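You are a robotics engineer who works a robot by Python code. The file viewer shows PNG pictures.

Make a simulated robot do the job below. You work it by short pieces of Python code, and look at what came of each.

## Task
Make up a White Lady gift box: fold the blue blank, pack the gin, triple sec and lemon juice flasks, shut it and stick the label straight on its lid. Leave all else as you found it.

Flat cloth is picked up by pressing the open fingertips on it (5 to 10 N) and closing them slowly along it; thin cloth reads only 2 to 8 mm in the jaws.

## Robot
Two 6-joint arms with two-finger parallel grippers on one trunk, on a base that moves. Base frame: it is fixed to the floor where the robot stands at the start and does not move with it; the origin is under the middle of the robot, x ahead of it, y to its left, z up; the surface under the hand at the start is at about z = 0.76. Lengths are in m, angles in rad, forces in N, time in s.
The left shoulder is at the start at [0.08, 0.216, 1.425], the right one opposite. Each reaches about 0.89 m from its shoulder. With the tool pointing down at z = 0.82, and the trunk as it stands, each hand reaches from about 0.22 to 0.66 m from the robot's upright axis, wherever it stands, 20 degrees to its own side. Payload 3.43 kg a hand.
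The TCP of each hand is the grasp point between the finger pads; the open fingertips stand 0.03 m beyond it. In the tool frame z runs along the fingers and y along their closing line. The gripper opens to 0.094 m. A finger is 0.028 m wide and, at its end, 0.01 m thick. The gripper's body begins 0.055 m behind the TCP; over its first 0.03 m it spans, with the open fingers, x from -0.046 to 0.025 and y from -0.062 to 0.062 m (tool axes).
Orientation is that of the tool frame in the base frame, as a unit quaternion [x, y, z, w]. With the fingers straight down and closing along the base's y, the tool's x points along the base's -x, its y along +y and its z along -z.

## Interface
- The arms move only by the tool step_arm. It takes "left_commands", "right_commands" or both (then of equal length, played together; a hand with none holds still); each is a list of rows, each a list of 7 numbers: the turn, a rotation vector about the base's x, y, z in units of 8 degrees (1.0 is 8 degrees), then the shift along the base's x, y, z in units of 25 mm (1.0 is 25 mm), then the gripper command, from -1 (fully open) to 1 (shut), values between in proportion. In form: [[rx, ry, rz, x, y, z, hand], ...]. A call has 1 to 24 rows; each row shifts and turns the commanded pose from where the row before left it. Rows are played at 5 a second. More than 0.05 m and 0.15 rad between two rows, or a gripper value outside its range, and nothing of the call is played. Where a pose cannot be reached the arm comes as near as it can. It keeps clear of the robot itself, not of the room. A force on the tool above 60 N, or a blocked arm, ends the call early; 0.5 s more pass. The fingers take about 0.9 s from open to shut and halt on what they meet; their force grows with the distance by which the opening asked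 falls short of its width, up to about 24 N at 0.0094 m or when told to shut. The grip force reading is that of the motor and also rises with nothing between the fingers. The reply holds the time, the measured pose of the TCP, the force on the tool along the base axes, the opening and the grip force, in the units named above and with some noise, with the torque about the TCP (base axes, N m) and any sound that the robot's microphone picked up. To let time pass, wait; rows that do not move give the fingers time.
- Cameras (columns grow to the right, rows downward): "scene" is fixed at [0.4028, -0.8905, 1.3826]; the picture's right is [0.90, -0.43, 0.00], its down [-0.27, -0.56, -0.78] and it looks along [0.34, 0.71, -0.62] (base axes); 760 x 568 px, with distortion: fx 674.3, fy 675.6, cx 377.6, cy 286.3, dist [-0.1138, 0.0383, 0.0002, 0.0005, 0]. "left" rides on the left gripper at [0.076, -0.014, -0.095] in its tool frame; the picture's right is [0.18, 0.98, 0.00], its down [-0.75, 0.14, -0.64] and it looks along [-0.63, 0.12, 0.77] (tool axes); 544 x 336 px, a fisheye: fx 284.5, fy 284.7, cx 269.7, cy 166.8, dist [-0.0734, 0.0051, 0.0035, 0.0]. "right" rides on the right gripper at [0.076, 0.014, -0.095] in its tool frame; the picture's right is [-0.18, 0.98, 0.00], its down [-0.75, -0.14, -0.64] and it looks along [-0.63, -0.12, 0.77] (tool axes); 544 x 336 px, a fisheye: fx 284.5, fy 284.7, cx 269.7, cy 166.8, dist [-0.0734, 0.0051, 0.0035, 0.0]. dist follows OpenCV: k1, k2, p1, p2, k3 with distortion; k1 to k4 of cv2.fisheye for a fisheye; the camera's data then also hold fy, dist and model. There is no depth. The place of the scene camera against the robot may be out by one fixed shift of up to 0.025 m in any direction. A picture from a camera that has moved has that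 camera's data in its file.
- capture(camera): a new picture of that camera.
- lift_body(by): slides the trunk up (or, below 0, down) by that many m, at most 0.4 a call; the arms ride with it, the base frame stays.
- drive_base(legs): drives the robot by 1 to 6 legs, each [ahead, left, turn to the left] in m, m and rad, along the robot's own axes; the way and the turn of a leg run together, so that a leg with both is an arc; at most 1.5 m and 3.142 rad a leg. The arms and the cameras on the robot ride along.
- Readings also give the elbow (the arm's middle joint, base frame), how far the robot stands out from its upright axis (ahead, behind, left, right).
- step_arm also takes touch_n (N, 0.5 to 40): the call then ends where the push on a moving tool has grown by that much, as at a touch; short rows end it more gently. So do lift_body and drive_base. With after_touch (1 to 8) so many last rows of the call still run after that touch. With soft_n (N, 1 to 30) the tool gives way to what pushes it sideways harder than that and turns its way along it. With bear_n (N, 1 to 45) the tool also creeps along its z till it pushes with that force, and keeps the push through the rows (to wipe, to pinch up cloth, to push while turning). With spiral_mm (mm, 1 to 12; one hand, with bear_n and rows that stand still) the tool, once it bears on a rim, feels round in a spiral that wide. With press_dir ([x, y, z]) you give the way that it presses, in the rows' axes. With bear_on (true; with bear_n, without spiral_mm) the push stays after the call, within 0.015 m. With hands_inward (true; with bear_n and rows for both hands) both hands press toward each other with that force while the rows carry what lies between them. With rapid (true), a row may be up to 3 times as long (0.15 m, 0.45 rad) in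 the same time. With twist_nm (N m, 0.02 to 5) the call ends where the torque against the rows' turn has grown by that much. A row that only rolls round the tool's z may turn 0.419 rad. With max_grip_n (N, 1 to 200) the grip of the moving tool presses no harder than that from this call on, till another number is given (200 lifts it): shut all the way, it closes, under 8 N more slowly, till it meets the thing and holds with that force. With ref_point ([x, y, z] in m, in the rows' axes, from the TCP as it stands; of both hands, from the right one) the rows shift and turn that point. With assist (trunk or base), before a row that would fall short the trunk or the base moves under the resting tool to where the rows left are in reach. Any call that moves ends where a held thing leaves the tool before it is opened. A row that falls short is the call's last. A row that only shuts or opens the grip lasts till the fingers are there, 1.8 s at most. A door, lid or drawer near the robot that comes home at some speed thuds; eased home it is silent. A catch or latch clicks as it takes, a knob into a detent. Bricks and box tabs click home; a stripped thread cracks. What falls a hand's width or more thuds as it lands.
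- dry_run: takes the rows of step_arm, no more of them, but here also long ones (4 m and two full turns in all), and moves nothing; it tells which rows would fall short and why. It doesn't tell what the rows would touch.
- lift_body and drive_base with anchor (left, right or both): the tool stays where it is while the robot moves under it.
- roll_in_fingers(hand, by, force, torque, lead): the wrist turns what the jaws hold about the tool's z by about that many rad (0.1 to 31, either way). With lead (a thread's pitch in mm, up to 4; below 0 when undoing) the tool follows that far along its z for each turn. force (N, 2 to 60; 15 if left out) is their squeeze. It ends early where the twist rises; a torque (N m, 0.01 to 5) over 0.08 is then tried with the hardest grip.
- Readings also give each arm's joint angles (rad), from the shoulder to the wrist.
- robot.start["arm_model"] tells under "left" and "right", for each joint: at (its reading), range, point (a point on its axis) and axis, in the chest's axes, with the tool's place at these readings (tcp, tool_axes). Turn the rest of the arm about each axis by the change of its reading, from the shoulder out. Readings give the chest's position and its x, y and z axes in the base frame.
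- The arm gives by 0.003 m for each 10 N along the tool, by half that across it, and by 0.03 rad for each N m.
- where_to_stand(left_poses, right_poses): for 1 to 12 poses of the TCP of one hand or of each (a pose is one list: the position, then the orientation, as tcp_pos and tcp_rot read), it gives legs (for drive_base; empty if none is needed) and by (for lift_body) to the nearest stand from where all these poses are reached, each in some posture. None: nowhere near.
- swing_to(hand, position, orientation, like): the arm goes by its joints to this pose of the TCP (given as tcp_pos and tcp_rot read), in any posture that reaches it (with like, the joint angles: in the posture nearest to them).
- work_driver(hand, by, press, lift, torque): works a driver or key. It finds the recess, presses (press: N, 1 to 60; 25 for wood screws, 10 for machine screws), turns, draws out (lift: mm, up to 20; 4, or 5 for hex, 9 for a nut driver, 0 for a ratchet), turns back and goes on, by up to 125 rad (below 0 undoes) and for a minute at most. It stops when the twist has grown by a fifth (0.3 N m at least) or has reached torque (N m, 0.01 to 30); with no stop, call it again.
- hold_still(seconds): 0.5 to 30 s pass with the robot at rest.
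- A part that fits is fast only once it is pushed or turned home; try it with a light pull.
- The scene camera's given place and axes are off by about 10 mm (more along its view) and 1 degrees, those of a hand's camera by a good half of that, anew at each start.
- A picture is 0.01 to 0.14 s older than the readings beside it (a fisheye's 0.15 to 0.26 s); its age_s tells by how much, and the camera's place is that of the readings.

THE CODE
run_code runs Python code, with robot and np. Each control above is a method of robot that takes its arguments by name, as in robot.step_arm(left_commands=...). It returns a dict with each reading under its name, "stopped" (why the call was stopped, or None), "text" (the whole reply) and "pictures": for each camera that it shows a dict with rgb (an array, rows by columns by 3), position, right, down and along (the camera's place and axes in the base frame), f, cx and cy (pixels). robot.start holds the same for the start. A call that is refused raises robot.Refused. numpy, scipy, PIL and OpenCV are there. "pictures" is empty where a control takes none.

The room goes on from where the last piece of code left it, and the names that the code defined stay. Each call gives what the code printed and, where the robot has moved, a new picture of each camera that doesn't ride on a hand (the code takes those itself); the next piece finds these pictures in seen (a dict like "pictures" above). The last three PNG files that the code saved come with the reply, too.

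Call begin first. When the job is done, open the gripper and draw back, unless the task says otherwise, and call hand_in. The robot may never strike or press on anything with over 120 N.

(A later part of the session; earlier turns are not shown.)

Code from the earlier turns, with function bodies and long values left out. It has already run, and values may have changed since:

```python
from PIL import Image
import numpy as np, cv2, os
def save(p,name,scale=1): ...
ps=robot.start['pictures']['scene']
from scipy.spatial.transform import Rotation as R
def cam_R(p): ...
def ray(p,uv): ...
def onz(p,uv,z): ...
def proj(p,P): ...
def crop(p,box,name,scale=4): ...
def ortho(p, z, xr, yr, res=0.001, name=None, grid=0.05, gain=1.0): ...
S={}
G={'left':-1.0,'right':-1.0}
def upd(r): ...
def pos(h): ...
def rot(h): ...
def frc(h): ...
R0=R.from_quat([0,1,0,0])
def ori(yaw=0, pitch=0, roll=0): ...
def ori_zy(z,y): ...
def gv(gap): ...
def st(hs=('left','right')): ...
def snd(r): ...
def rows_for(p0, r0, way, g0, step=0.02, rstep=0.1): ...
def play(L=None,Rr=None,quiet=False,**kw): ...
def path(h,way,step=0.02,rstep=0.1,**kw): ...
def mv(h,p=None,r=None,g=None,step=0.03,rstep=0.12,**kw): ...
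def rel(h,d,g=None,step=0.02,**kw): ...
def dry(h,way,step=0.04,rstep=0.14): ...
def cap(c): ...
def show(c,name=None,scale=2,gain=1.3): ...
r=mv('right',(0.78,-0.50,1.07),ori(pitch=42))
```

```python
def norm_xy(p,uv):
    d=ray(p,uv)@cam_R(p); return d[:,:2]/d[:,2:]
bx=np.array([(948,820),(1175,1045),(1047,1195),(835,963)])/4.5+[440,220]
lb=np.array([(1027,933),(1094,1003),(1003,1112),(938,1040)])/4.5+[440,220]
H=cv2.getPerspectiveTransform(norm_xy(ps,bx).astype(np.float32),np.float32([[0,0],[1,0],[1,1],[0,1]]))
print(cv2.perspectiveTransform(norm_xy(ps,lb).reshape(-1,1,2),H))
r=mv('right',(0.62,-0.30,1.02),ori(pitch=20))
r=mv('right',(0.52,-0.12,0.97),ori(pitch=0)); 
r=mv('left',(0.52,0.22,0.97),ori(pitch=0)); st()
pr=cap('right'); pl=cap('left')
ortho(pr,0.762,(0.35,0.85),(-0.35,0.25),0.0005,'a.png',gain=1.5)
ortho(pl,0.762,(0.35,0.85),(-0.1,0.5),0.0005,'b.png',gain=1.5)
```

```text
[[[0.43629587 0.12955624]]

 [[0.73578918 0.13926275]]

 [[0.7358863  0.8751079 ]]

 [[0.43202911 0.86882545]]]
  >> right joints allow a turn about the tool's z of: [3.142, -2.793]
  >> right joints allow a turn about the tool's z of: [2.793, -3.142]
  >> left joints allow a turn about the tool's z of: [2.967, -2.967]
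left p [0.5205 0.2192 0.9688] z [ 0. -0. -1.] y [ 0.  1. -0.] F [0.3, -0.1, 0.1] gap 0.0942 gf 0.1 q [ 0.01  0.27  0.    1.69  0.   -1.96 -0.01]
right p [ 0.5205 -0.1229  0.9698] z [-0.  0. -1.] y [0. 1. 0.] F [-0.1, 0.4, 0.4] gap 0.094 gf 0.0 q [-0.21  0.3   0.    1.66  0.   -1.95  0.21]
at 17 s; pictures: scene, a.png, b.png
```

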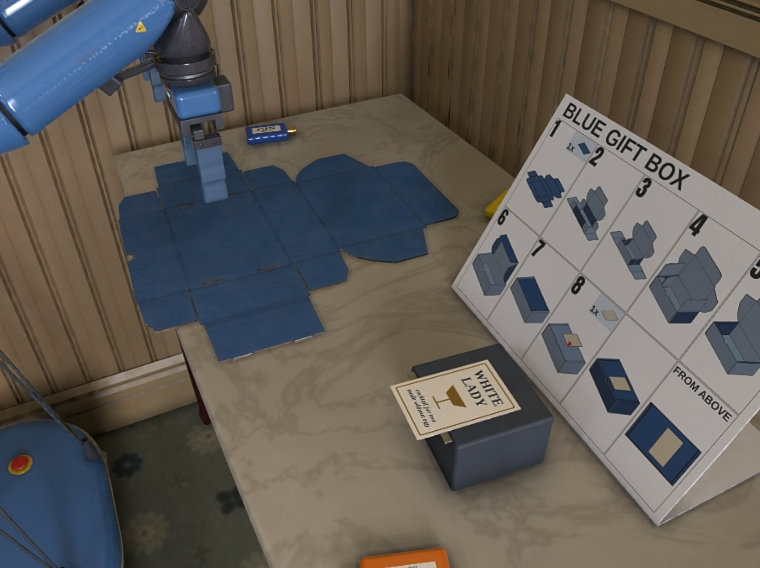

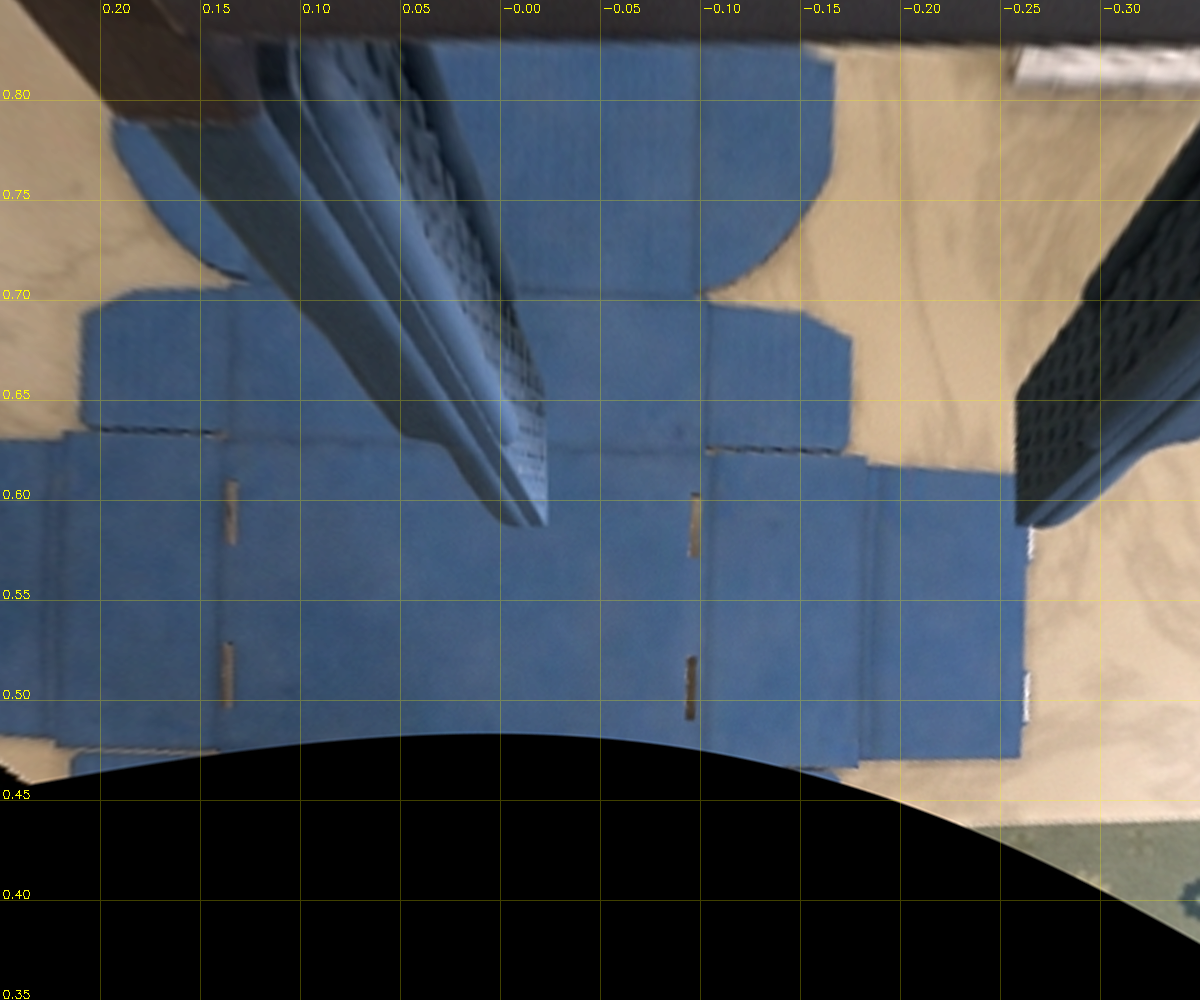

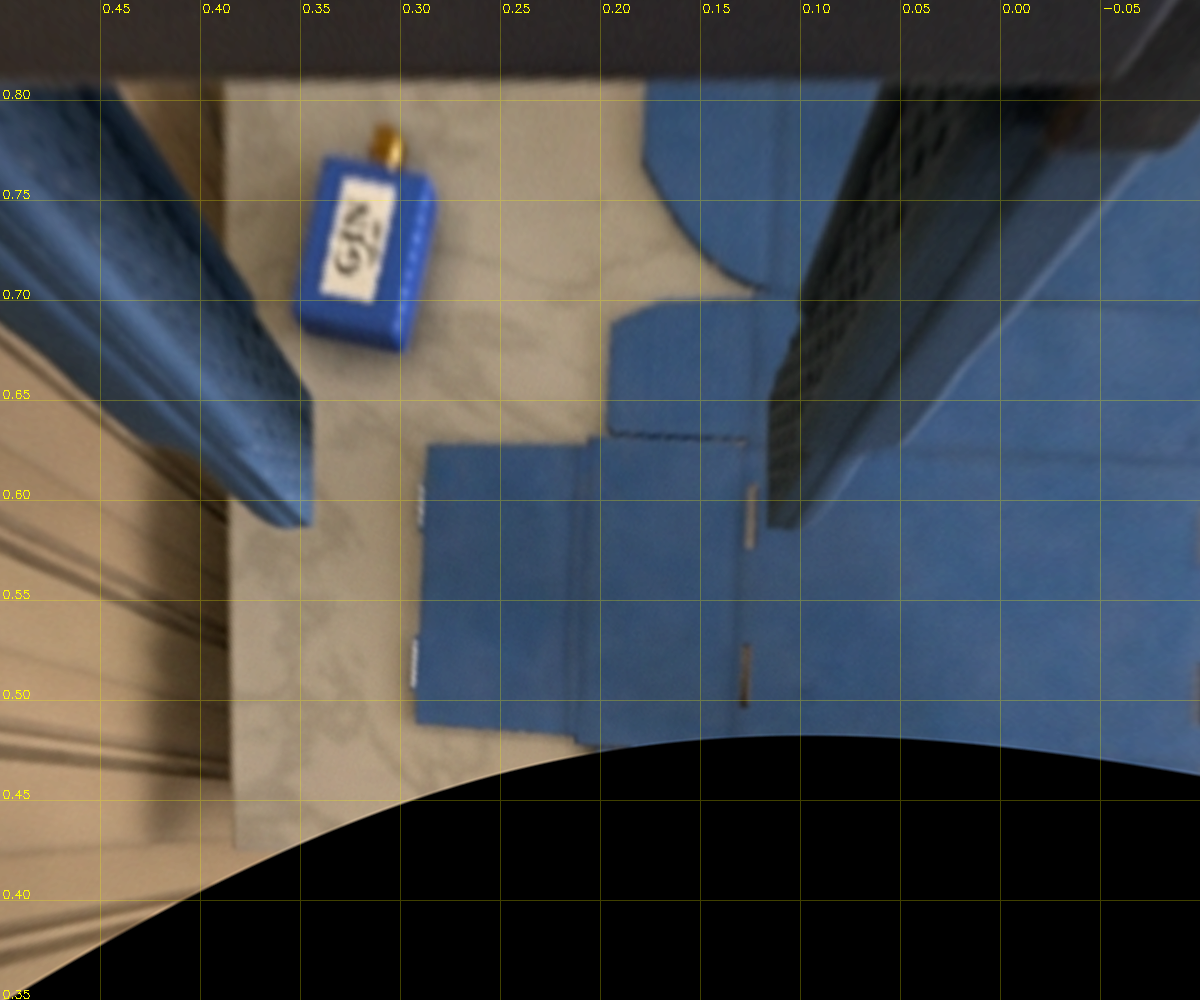

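```python
views=[]
def grab(h):
    robot.hold_still(seconds=0.5)
    r=upd(robot.capture(camera=h)) if False else robot.capture(camera=h)
    p=r['pictures'][h]
    return p
r=robot.capture(camera='left'); print(r.keys())
r=mv('left',(0.42,0.26,0.93),ori(),quiet=True)
for p_,o_ in [((0.50,-0.10,0.93),ori(0,0,0)),((0.56,-0.12,0.93),ori(50,0,0)),((0.60,-0.10,0.92),ori(90,0,0)),((0.55,-0.03,0.95),ori(0,10,0)),((0.52,-0.02,0.92),ori(-45,0,0)),((0.64,-0.02,0.92),ori(-80,0,0)),((0.70,-0.05,0.93),ori(0,10,0)),((0.46,-0.10,0.88),ori(10,20,10))]:
    r=mv('right',p_,o_,quiet=True); 
    upd(robot.hold_still(seconds=0.6))
    views.append(dict(h='right',p=cap('right'),pos=pos('right'),rot=rot('right')))
    print(np.round(pos('right'),3),r['stopped'])
r=mv('right',(0.42,-0.27,0.93),ori(),quiet=True)
for p_,o_ in [((0.48,0.20,0.93),ori(0,0,0)),((0.56,0.18,0.93),ori(-45,0,0)),((0.60,0.14,0.92),ori(-85,0,0)),((0.55,0.08,0.95),ori(0,10,0)),((0.52,0.08,0.92),ori(45,0,0)),((0.64,0.05,0.92),ori(80,0,0)),((0.70,0.10,0.93),ori(0,10,0)),((0.46,0.14,0.88),ori(-10,20,-10))]:
    r=mv('left',p_,o_,quiet=True); 
    upd(robot.hold_still(seconds=0.6))
    views.append(dict(h='left',p=cap('left'),pos=pos('left'),rot=rot('left')))
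    print(np.round(pos('left'),3),r['stopped'])
r=mv('left',(0.42,0.24,0.93),ori(),quiet=True)
def sheet(ims,cols,name):
    h,w=ims[0].shape[:2]; rows=(len(ims)+cols-1)//cols
    out=np.zeros((h*rows,w*cols,3),np.uint8)
    for i,im in enumerate(ims): out[(i//cols)*h:(i//cols+1)*h,(i%cols)*w:(i%cols+1)*w]=im
    Image.fromarray(out).save(name)
sheet([ortho(v['p'],0.762,(0.35,1.0),(-0.32,0.36),0.0018,grid=0) for v in views],4,'a.png')
```

```text
dict_keys(['stopped', 'text', 'taken', 'pictures'])
[ 0.501 -0.101  0.93 ] None
[ 0.559 -0.119  0.93 ] None
[ 0.601 -0.1    0.921] None
[ 0.549 -0.029  0.951] None
[ 0.52  -0.022  0.918] None
[ 0.64  -0.018  0.921] None
[ 0.7  -0.05  0.93] None
[ 0.461 -0.099  0.882] None
[0.477 0.2   0.928] None
[0.561 0.181 0.93 ] None
[0.6  0.14 0.92] None
[0.55  0.078 0.952] None
[0.518 0.081 0.919] None
[0.639 0.05  0.919] None
[0.702 0.1   0.93 ] None
[0.462 0.14  0.882] None
at 63 s; pictures: scene, a.png
```

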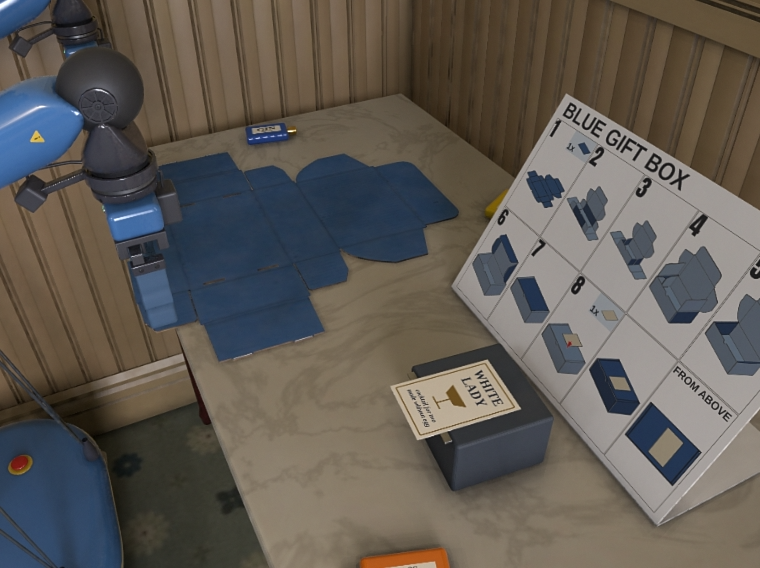

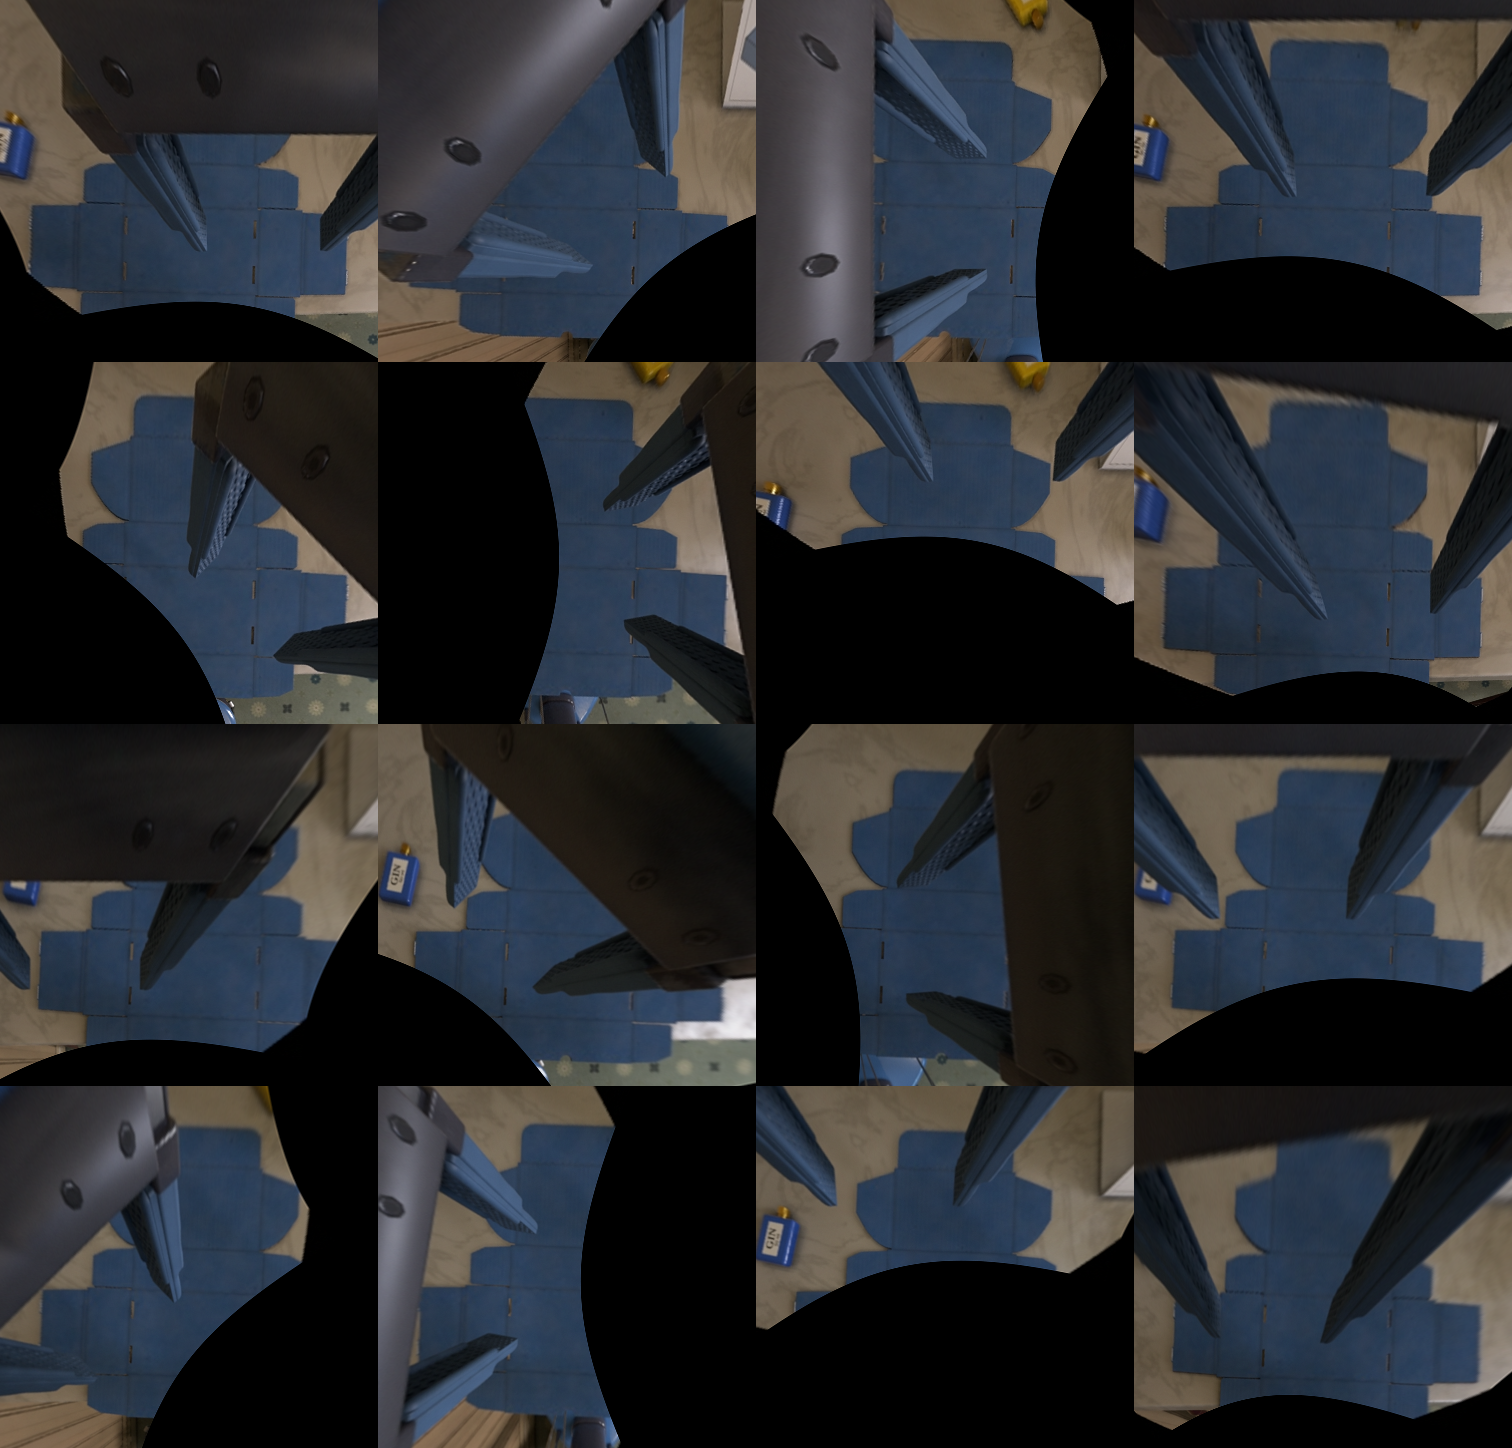

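```python
r=mv('left',(0.55,0.06,0.83),ori(),g=1.0,quiet=True); upd(robot.hold_still(seconds=1)); st(['left'])
pcl=show('left')
r=rel('left',(0,0,-0.05),step=0.003,touch_n=3); st(['left'])
upd(robot.hold_still(seconds=1)); st(['left'])
p_t=show('scene','s.png',2)
r=rel('left',(0,0,0.08)); 
r=mv('left',(0.42,0.24,0.93),ori(),g=-1,quiet=True)
```

```text
left p [0.5489 0.0587 0.83  ] z [-0.  0. -1.] y [0. 1. 0.] F [0.7, -0.3, -0.6] gap 0.0 gf 16.8 q [-0.32  0.43  0.    1.01 -0.   -1.44  0.32]
  >> left joints allow a turn about the tool's z of: [3.316, -2.618]
  >> stopped in row 14 (left hand): the force on the tool changed by as much as was asked; the commanded pose now lies on the row's line, as far along as the tool got
STOPPED stopped in row 14 (left hand): the force on the tool changed by as much as was asked; the commanded pose now lies on the row's line, as far along as the tool got
left p [0.5511 0.0585 0.7941] z [-0.  0. -1.] y [-0.  1.  0.] F [0.4, 0.6, 0.9] gap 0.0 gf 16.6 q [-0.32  0.49  0.    0.79 -0.   -1.29  0.32]
left p [0.5512 0.0585 0.7941] z [-0.  0. -1.] y [0. 1. 0.] F [-0.4, 0.1, 0.8] gap 0.0 gf 16.2 q [-0.32  0.49  0.    0.79 -0.   -1.29  0.32]
  >> left joints allow a turn about the tool's z of: [3.316, -2.618]
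at 74 s; pictures: scene, left.png, s.png
```

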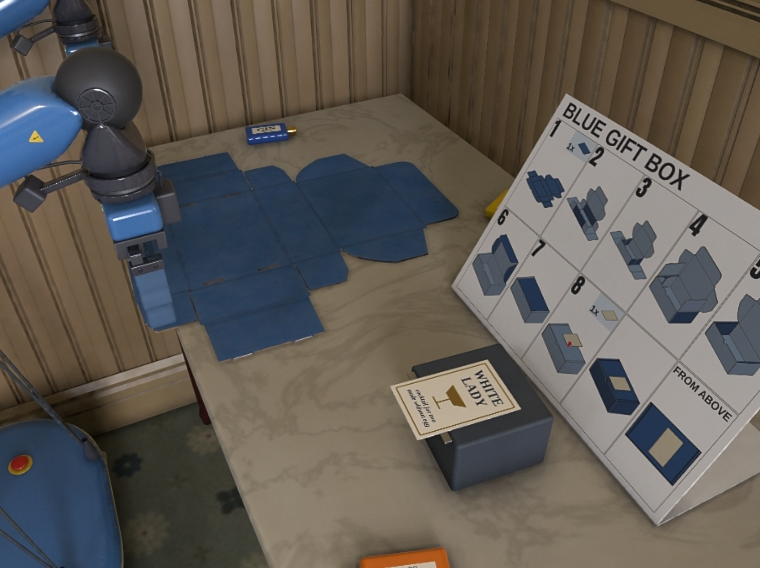

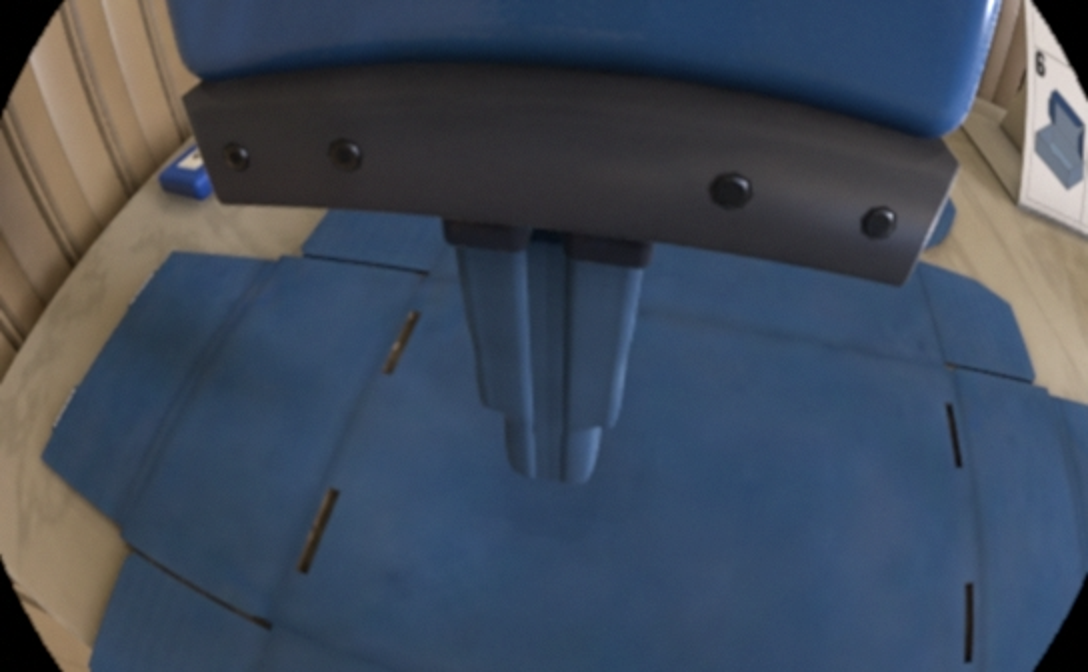

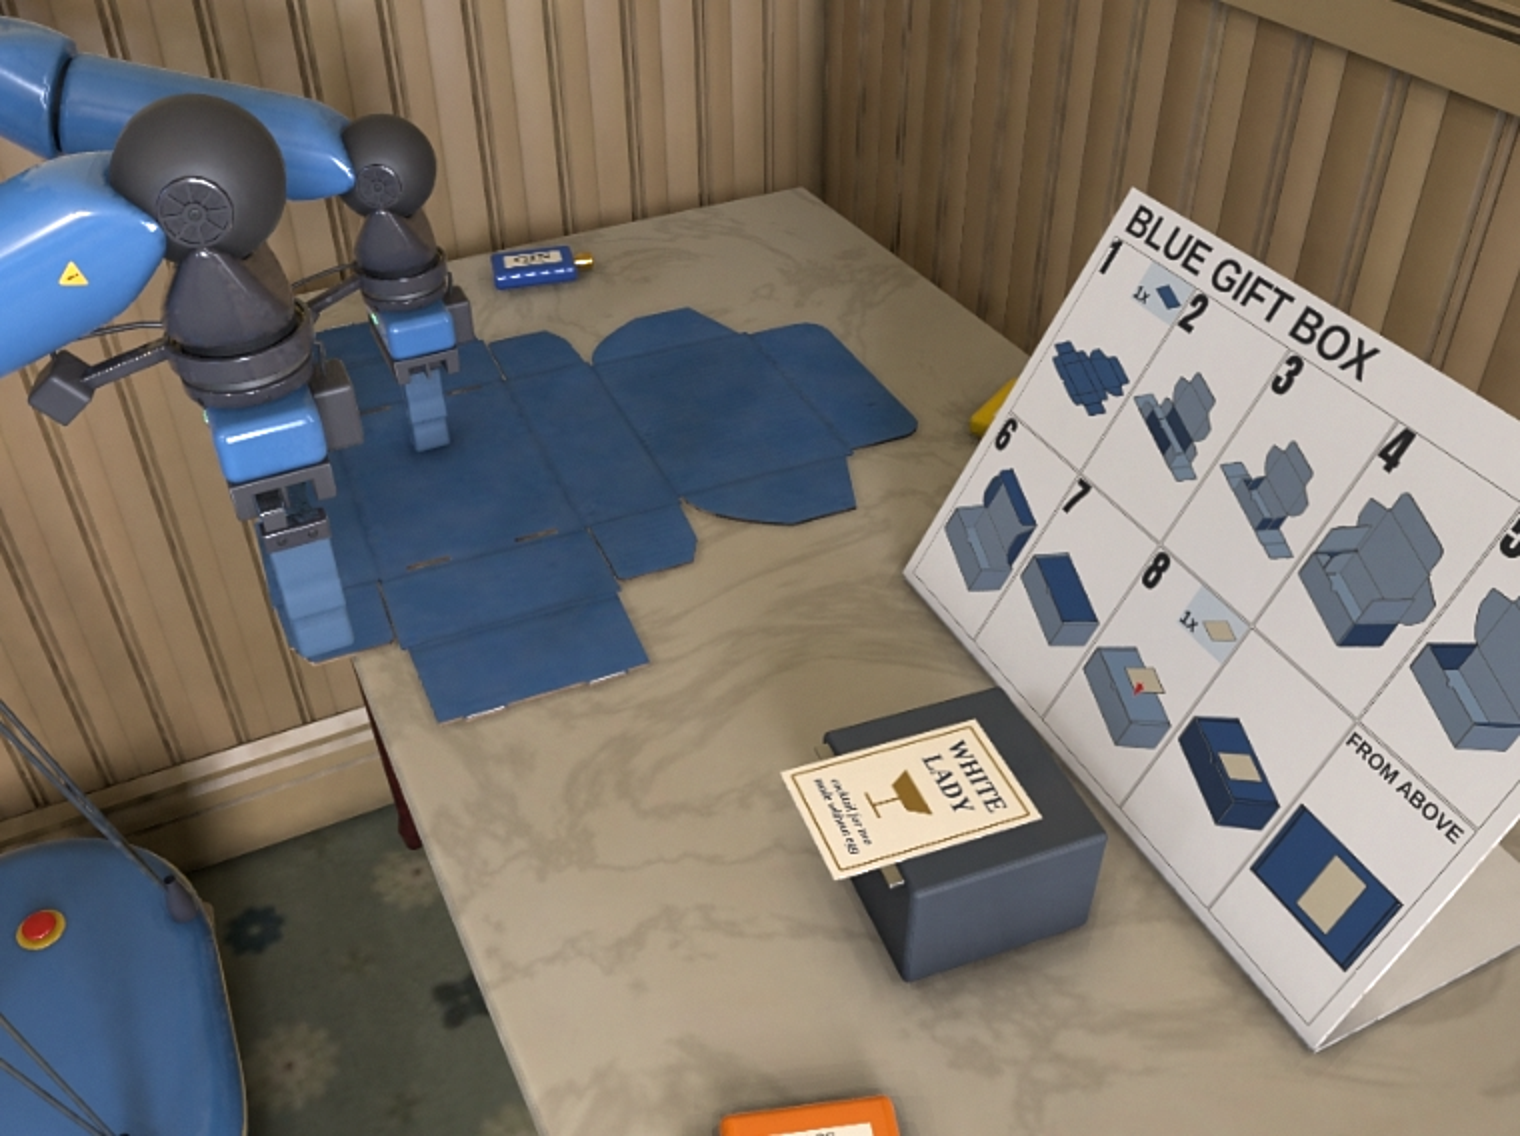

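```python
from scipy.optimize import least_squares
# finger masks (open) from variance across views
def blue(im):
    im=im.astype(np.float32); return (im[...,2]-im[...,0])/(im[...,2]+im[...,0]+20)
masks={}
for h in('left','right'):
    m=np.full((336,544),255,np.uint8)
    if h=='left':
        pts=np.array([(0,672),(0,640),(120,545),(100,440),(150,345),(250,210),(325,155),(360,160),(360,280),(312,395),(700,440),(680,310),(715,220),(750,225),(815,300),(900,450),(930,600),(1088,672)])/2
    else:
        pts=np.array([(0,672),(130,600),(155,490),(170,440),(255,300),(325,225),(360,225),(392,315),(350,460),(770,408),(720,260),(715,160),(770,160),(840,225),(970,385),(965,560),(1088,672)])/2
    cv2.fillPoly(m,[pts.astype(np.int32)],0)
    yy,xx=np.mgrid[:336,:544]; m[np.hypot(xx-270,yy-167)>270]=0
    m[:2]=0; m[:,:2]=0; m[:,-2:]=0
    masks[h]=m
XR=(0.33,1.05); YR=(-0.35,0.42); RES=0.001; ZB=0.763
def o2w(u,v,xr=XR,yr=YR,res=RES): return np.array([xr[1]-v*res,yr[1]-u*res,ZB])
ref=ortho(ps,ZB,XR,YR,RES,grid=0); refb=cv2.GaussianBlur(blue(ref),(0,0),1.0)
fe=[(790,420),(786,567),(211,400),(381,436),(379,520),(619,445),(617,530),(700,405),(305,394),(622,324),(388,317),(693,205),(321,190),(620,172),(396,164),(612,98),(405,92),(700,346),(306,333),(695,573)]
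fe=[(u-130,v) for u,v in fe]
obs=[]
for i,v in enumerate(views):
    im=ortho(v['p'],ZB,XR,YR,RES,grid=0); b=cv2.GaussianBlur(blue(im),(0,0),1.0)
    pm=dict(v['p']); pm['rgb']=np.repeat(masks[v['h']][...,None],3,2); m=ortho(pm,ZB,XR,YR,RES,grid=0)[...,0]>250
    for j,(u0,v0) in enumerate(fe):
        w=22 if j in(3,4,5,6) else 16
        T=refb[v0-w:v0+w+1,u0-w:u0+w+1]
        ue=u0+int(25+(420-u0)*0.04); ve=v0+18; s=16
        if ve-w-s<0 or ue-w-s<0 or ve+w+s+1>b.shape[0] or ue+w+s+1>b.shape[1]: continue
        I=b[ve-w-s:ve+w+s+1,ue-w-s:ue+w+s+1]
        c=cv2.matchTemplate(I,T,cv2.TM_CCOEFF_NORMED); _,mx,_,(a,bb)=cv2.minMaxLoc(c)
        if a in(0,2*s) or bb in (0,2*s): continue
        uu=ue-s+a; vv=ve-s+bb
        if not m[vv-w:vv+w+1,uu-w:uu+w+1].all() or mx<(0.7 if j in(3,4,5,6) else 0.9): continue
        du=0.5*(c[bb,a-1]-c[bb,a+1])/(c[bb,a-1]-2*c[bb,a]+c[bb,a+1]); dv=0.5*(c[bb-1,a]-c[bb+1,a])/(c[bb-1,a]-2*c[bb,a]+c[bb+1,a])
        obs.append((i,j,proj(v['p'],o2w(uu+du,vv+dv))[0]))
print(len(obs),np.bincount([o[1] for o in obs]),np.bincount([o[0] for o in obs]))
sobs=[proj(ps,o2w(*f))[0] for f in fe]
def corr(p,x):
    q=dict(p); M=cam_R(p); u,_,vt=np.linalg.svd(M); M=u@vt
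    q['position']=np.array(p['position'])+M@x[:3]; M2=M@R.from_rotvec(x[3:6]).as_matrix()
    q['right'],q['down'],q['along']=M2[:,0],M2[:,1],M2[:,2]; return q
nf=len(fe)
def resid(x):
    F=np.c_[x[19:].reshape(-1,2),np.full(nf,x[18])]
    cs=[corr(v['p'],x[0:6] if v['h']=='left' else x[6:12]) for v in views]
    out=[proj(cs[i],F[j])[0]-uv for i,j,uv in obs]
    out=np.concatenate(out+[(proj(corr(ps,x[12:18]),F)-np.array(sobs)).ravel()*2, x[0:3]/0.006,x[3:6]/0.012,x[6:9]/0.006,x[9:12]/0.012,x[12:15]/0.025,x[15:18]/0.02,[(x[18]-0.7635)/0.001]])
    return out
x0=np.r_[np.zeros(18),0.7635,np.array([o2w(*f)[:2]-[0.018,0.03] for f in fe]).ravel()]
sol=least_squares(resid,x0,loss='soft_l1',f_scale=0.7,x_scale=0.01)
x=sol.x; rr=resid(x)[:2*len(obs)]
print('rms',np.sqrt(np.mean(rr**2)),np.median(abs(rr))); print(np.round(x[:18].reshape(3,6),4),x[18]); print(np.round(x[19:].reshape(-1,2),4))
CAL={'left':x[0:6],'right':x[6:12],'scene':x[12:18]}
```

```text
99 [2 4 6 8 6 9 5 7 7 8 7 4 1 4 2 4 2 5 5 3] [11  2  6 10  7  5  6  9  5  7  3  6  6  5  4  7]
rms 0.46855196948461936 0.3111563595041744
[[ 0.0025  0.0024  0.0016 -0.0059  0.0056 -0.0034]
 [ 0.002  -0.001   0.0059 -0.005  -0.0104  0.0015]
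 [-0.0012  0.0208  0.0175  0.0005 -0.0072  0.0043]] 0.7609712777131202
[[ 0.6143 -0.2615]
 [ 0.4733 -0.2568]
 [ 0.6326  0.2988]
 [ 0.599   0.134 ]
 [ 0.5167  0.1369]
 [ 0.5896 -0.0963]
 [ 0.5091 -0.0934]
 [ 0.6284 -0.1747]
 [ 0.6387  0.2079]
 [ 0.7061 -0.1   ]
 [ 0.713   0.1295]
 [ 0.8199 -0.1687]
 [ 0.8343  0.1901]
 [ 0.8514 -0.0984]
 [ 0.8592  0.1176]
 [ 0.9222 -0.0913]
 [ 0.9279  0.1081]
 [ 0.6852 -0.1752]
 [ 0.697   0.2062]
 [ 0.4676 -0.1686]]
at 74 s; pictures: none, as the robot has not moved
```

```python
_cap=lambda c: robot.capture(camera=c)['pictures'][c]
def cap(c): return corr(_cap(c),CAL[c])
ZB=0.7612
xr=(0.36,0.96); yr=(-0.29,0.33); res=0.0004
acc=None
for v in views:
    p=corr(v['p'],CAL[v['h']])
    im=ortho(p,ZB,xr,yr,res,grid=0).astype(np.float32)
    pm=dict(p); pm['rgb']=np.repeat(masks[v['h']][...,None],3,2); m=(ortho(pm,ZB,xr,yr,res,grid=0)[...,0]>250).astype(np.float32)
    m=cv2.GaussianBlur(cv2.erode(m,np.ones((41,41))),(0,0),8)
    xs=np.arange(xr[1],xr[0],-res); ys=np.arange(yr[1],yr[0],-res); X,Y=np.meshgrid(xs,ys,indexing='ij')
    d2=(X-p['position'][0])**2+(Y-p['position'][1])**2+(ZB-p['position'][2])**2
    w=m/(d2/0.07)**4*(2 if v['h']=='right' else 1)
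    if acc is None: acc=im*w[...,None]; W=w
    else: acc+=im*w[...,None]; W=W+w
comp=np.clip(acc/(W[...,None]+1e-9)*1.7,0,255).astype(np.uint8)
def gridon(im,xr,yr,res,grid=0.05):
    ov=im.copy()
    for x in np.arange(np.ceil(xr[0]/grid)*grid,xr[1],grid):
        i=int(round((xr[1]-x)/res)); cv2.line(ov,(0,i),(im.shape[1],i),(255,255,0),1)
    for y in np.arange(np.ceil(yr[0]/grid)*grid,yr[1],grid):
        j=int(round((yr[1]-y)/res)); cv2.line(ov,(j,0),(j,im.shape[0]),(255,255,0),1)
    return cv2.addWeighted(im,0.85,ov,0.15,0)
Image.fromarray(gridon(comp,xr,yr,res)).save('a.png')
psc=corr(ps,CAL['scene'])
```

```text
at 74 s; pictures: a.png
```

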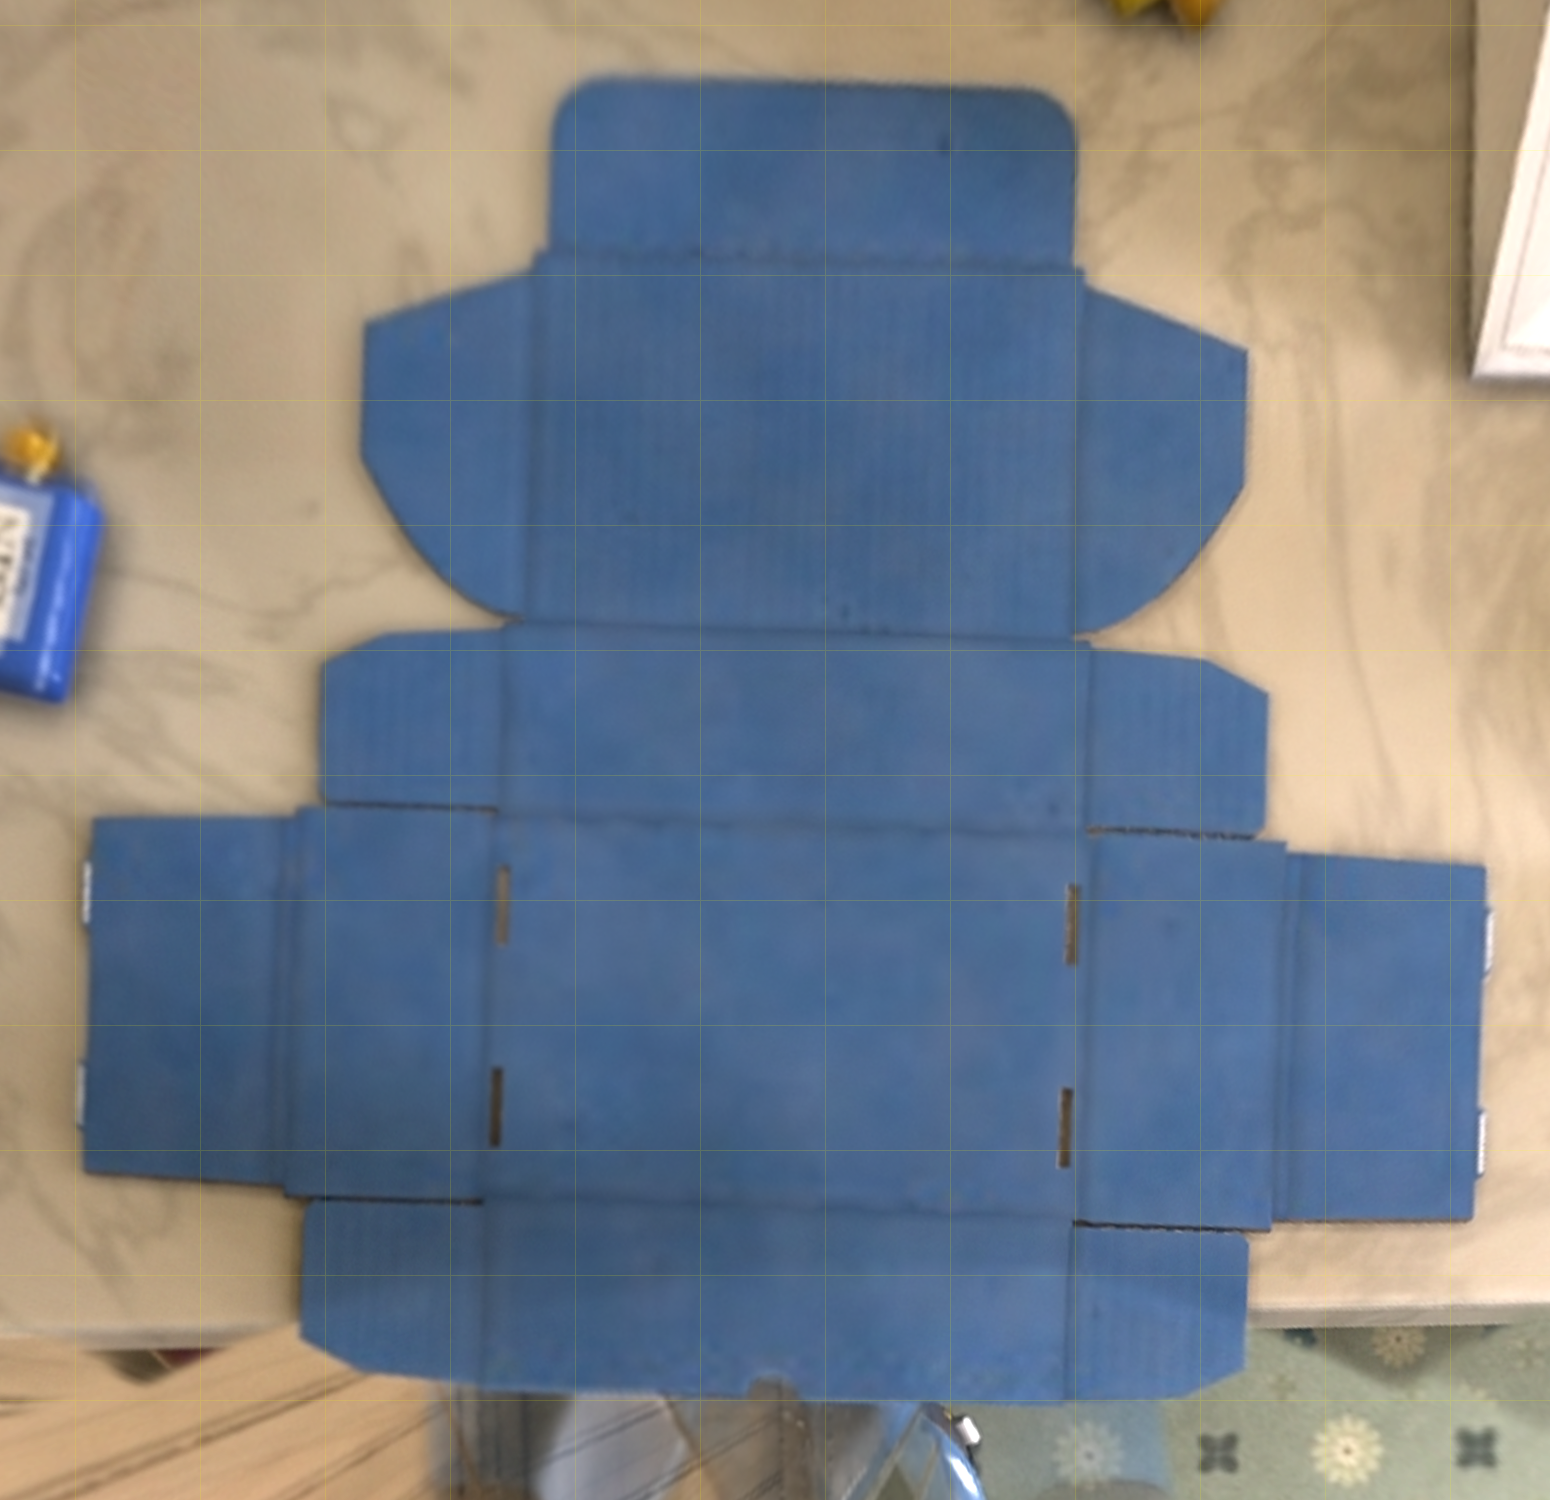

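```python
TIP=0.031
BOX=dict(c=np.array([0.5535,0.0163,0.7615]),yaw=-2.05)
def bR(): return R.from_euler('z',BOX['yaw'],degrees=True)
def bw(X,Y,Z=0): return BOX['c']+bR().apply([X,Y,Z])
def wb(p): return bR().inv().apply(np.array(p)-BOX['c'])
def bo(yaw=0,pitch=0,roll=0): return bR()*ori(yaw,pitch,roll)
def tcp(tip,o,off=(0,0,0)): return np.array(tip)-o.apply(np.array([0,0,TIP])+np.array(off))
def tip(h,off=(0,0,0)): return pos(h)+rot(h).apply(np.array([0,0,TIP])+np.array(off))
# name: parent, hinge point, hinge axis, polygon
PAN={'base':(None,None,None,[(-.077,-.1205),(-.077,.1205),(.077,.1205),(.077,-.1205)]),
 'F':('base',(-.077,0),(0,1,0),[(-.077,-.1175),(-.1525,-.1175),(-.1525,.1175),(-.077,.1175)]),
 'B':('base',(.077,0),(0,-1,0),[(.077,-.1175),(.1545,-.1175),(.1545,.1175),(.077,.1175)]),
 'lid':('B',(.1545,0),(0,-1,0),[(.1545,-.109),(.3025,-.109),(.3025,.109),(.1545,.109)]),
 'T':('lid',(.3025,0),(0,-1,0),[(.3025,-.105),(.358,-.105),(.369,-.1),(.374,-.089),(.374,.089),(.369,.1),(.358,.105),(.3025,.105)])}
for s,n in((1,'L'),(-1,'R')):
    PAN['F'+n]=('F',(0,s*.1175),(s,0,0),[(-.079,s*.1175),(-.079,s*.189),(-.135,s*.189),(-.147,s*.165),(-.150,s*.1175)])
    PAN['B'+n]=('B',(0,s*.1175),(s,0,0),[(.079,s*.1175),(.079,s*.189),(.136,s*.189),(.148,s*.165),(.151,s*.1175)])
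    PAN['O'+n]=('base',(0,s*.1205),(s,0,0),[(-.077,s*.1205),(-.077,s*.198),(.077,s*.198),(.077,s*.1205)])
    PAN['S'+n]=('O'+n,(0,s*.198),(s,0,0),[(-.073,s*.198),(-.073,s*.2045),(.073,s*.2045),(.073,s*.198)])
    PAN['I'+n]=('S'+n,(0,s*.2045),(s,0,0),[(-.073,s*.2045),(-.071,s*.279),(.071,s*.279),(.073,s*.2045)])
    PAN['D'+n]=('lid',(0,s*.109),(s,0,0),[(.156,s*.109),(.159,s*.122),(.171,s*.143),(.19,s*.16),(.217,s*.176),(.271,s*.176),(.296,s*.109)])
def Tof(n,A):
    par,hp,ax,_=PAN[n]
    if par is None: return bR()*A.get('tilt',R.identity()),BOX['c']+A.get('shift',0)
    Rp,tp=Tof(par,A); Rh=R.from_rotvec(np.array(ax)*np.radians(A.get(n,0))); hp=np.r_[hp,0]
    return Rp*Rh, tp+Rp.apply(hp-Rh.apply(hp))
def ppt(n,A,X,Y,Z=0):
    Rr,t=Tof(n,A); return Rr.apply([X,Y,Z])+t
def overlay(p,A,name=None,scale=2,gain=1.4,box=None,only=None):
    im=np.clip(p['rgb'].astype(float)*gain,0,255).astype(np.uint8)
    im=cv2.resize(im,None,fx=scale,fy=scale,interpolation=cv2.INTER_CUBIC)
    if A is not None:
      for n,(_,_,_,poly) in PAN.items():
        if only and n not in only: continue
        Rr,t=Tof(n,A); P=Rr.apply(np.c_[np.array(poly),np.zeros(len(poly))])+t
        Q=np.concatenate([np.linspace(P[i],P[(i+1)%len(P)],12) for i in range(len(P))])
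        uv=(proj(p,Q)+0.5)*scale-0.5
        cv2.polylines(im,[np.round(uv*16).astype(np.int32)],True,(255,255,0),1,cv2.LINE_AA,4)
    if box is not None: im=im[int(box[1]*scale):int(box[3]*scale),int(box[0]*scale):int(box[2]*scale)]
    if p['model']=='fisheye': im=im[::-1,::-1]
    if name: Image.fromarray(im).save(name)
    return im
overlay(psc,{},'a.png',3,box=(80,100,500,400))
o=bo(0,50,0)
dry('right',[((0.33,-0.10,0.85),o),(tcp(bw(-0.145,-0.06,-0.04),o),o),(tcp(bw(-0.145,-0.06,0.0),o),o),(tcp(bw(-0.06,-0.06,0.04),o),o)])
```

```text
every row is in reach
at 74 s; pictures: scene, a.png
```

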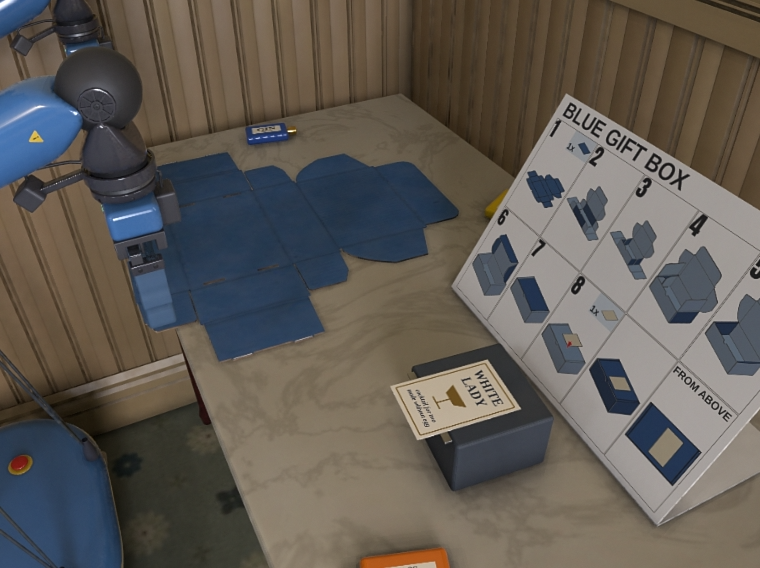

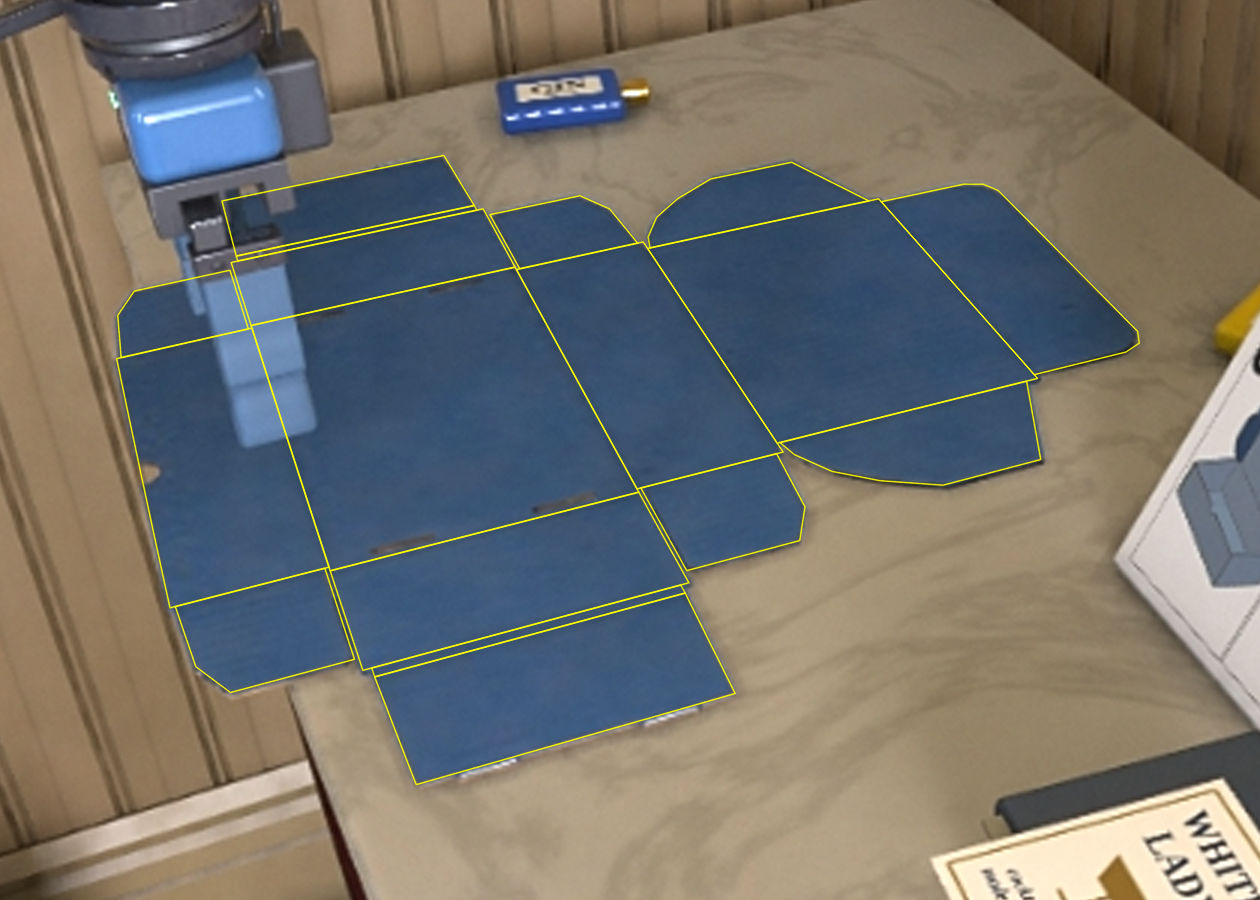

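```python
def fm(t=0.6):
    upd(robot.hold_still(seconds=t)); return frc('left'),frc('right')
def hold(h,p,o,gap,N=12,above=0.04):
    r=mv(h,tcp(np.array(p)+[0,0,above],o),o,g=gv(gap),quiet=True)
    r=mv(h,tcp(np.array(p)+[0,0,0.006],o),o,step=0.012,quiet=True)
    rows=[[0,0,0,0,0,0,G[h]]]*4
    r=upd(robot.step_arm(**{h+'_commands':rows},bear_n=N,bear_on=True,press_dir=[0,0,-1])); snd(r)
    return r
r=hold('left',bw(0.035,0.06,0.002),bo(),0.07); st(['left'])
o=bo(0,50,0)
r=path('right',[((0.35,-0.12,0.88),o,1.0),(tcp(bw(-0.175,-0.06,0.02),o),o),(tcp(bw(-0.18,-0.06,-0.04),o),o)]); 
print(fm()); st()
pr=cap('right'); overlay(pr,{},'a.png'); pl=cap('left'); overlay(pl,{},'b.png')
```

```text
>> left_mean force: [-1.46, 0.58, 5.29]
  >> left_still pressing with: 12
  >> left hand out of reach, approached as far as the arm can: row 3 (row 3: the arm is stretched; short by 0.0 m and 0.0 rad)
  >> right_mean force: [-0.4, 0.21, -0.27]
  >> left joints allow a turn about the tool's z of: [3.142, -0.524]
left p [0.5915 0.0762 0.794 ] z [-0.  0. -1.] y [0.03 1.   0.  ] F [-5.1, 1.3, 13.3] gap 0.0696 gf 0.1 q [-0.27  0.77  0.    0.26  0.   -1.03  0.23]
  >> left_still pressing with: 12
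  >> right joints allow a turn about the tool's z of: [1.222, -4.712]
(array([-2.6,  0.7, 11.6]), array([ 1.3, -0.7,  0.3]))
left p [0.5915 0.0761 0.794 ] z [-0.  0. -1.] y [0.03 1.   0.  ] F [-2.6, 0.7, 11.6] gap 0.0696 gf 0.0 q [-0.27  0.76  0.    0.28  0.   -1.04  0.23]
right p [ 0.3504 -0.0382  0.7409] z [ 0.76 -0.02 -0.64] y [0.03 1.   0.  ] F [1.3, -0.7, 0.3] gap 0.0 gf 19.1 q [-1.01 -0.21  0.    1.26 -1.07 -0.86  1.71]
at 84 s; pictures: scene, a.png, b.png
```

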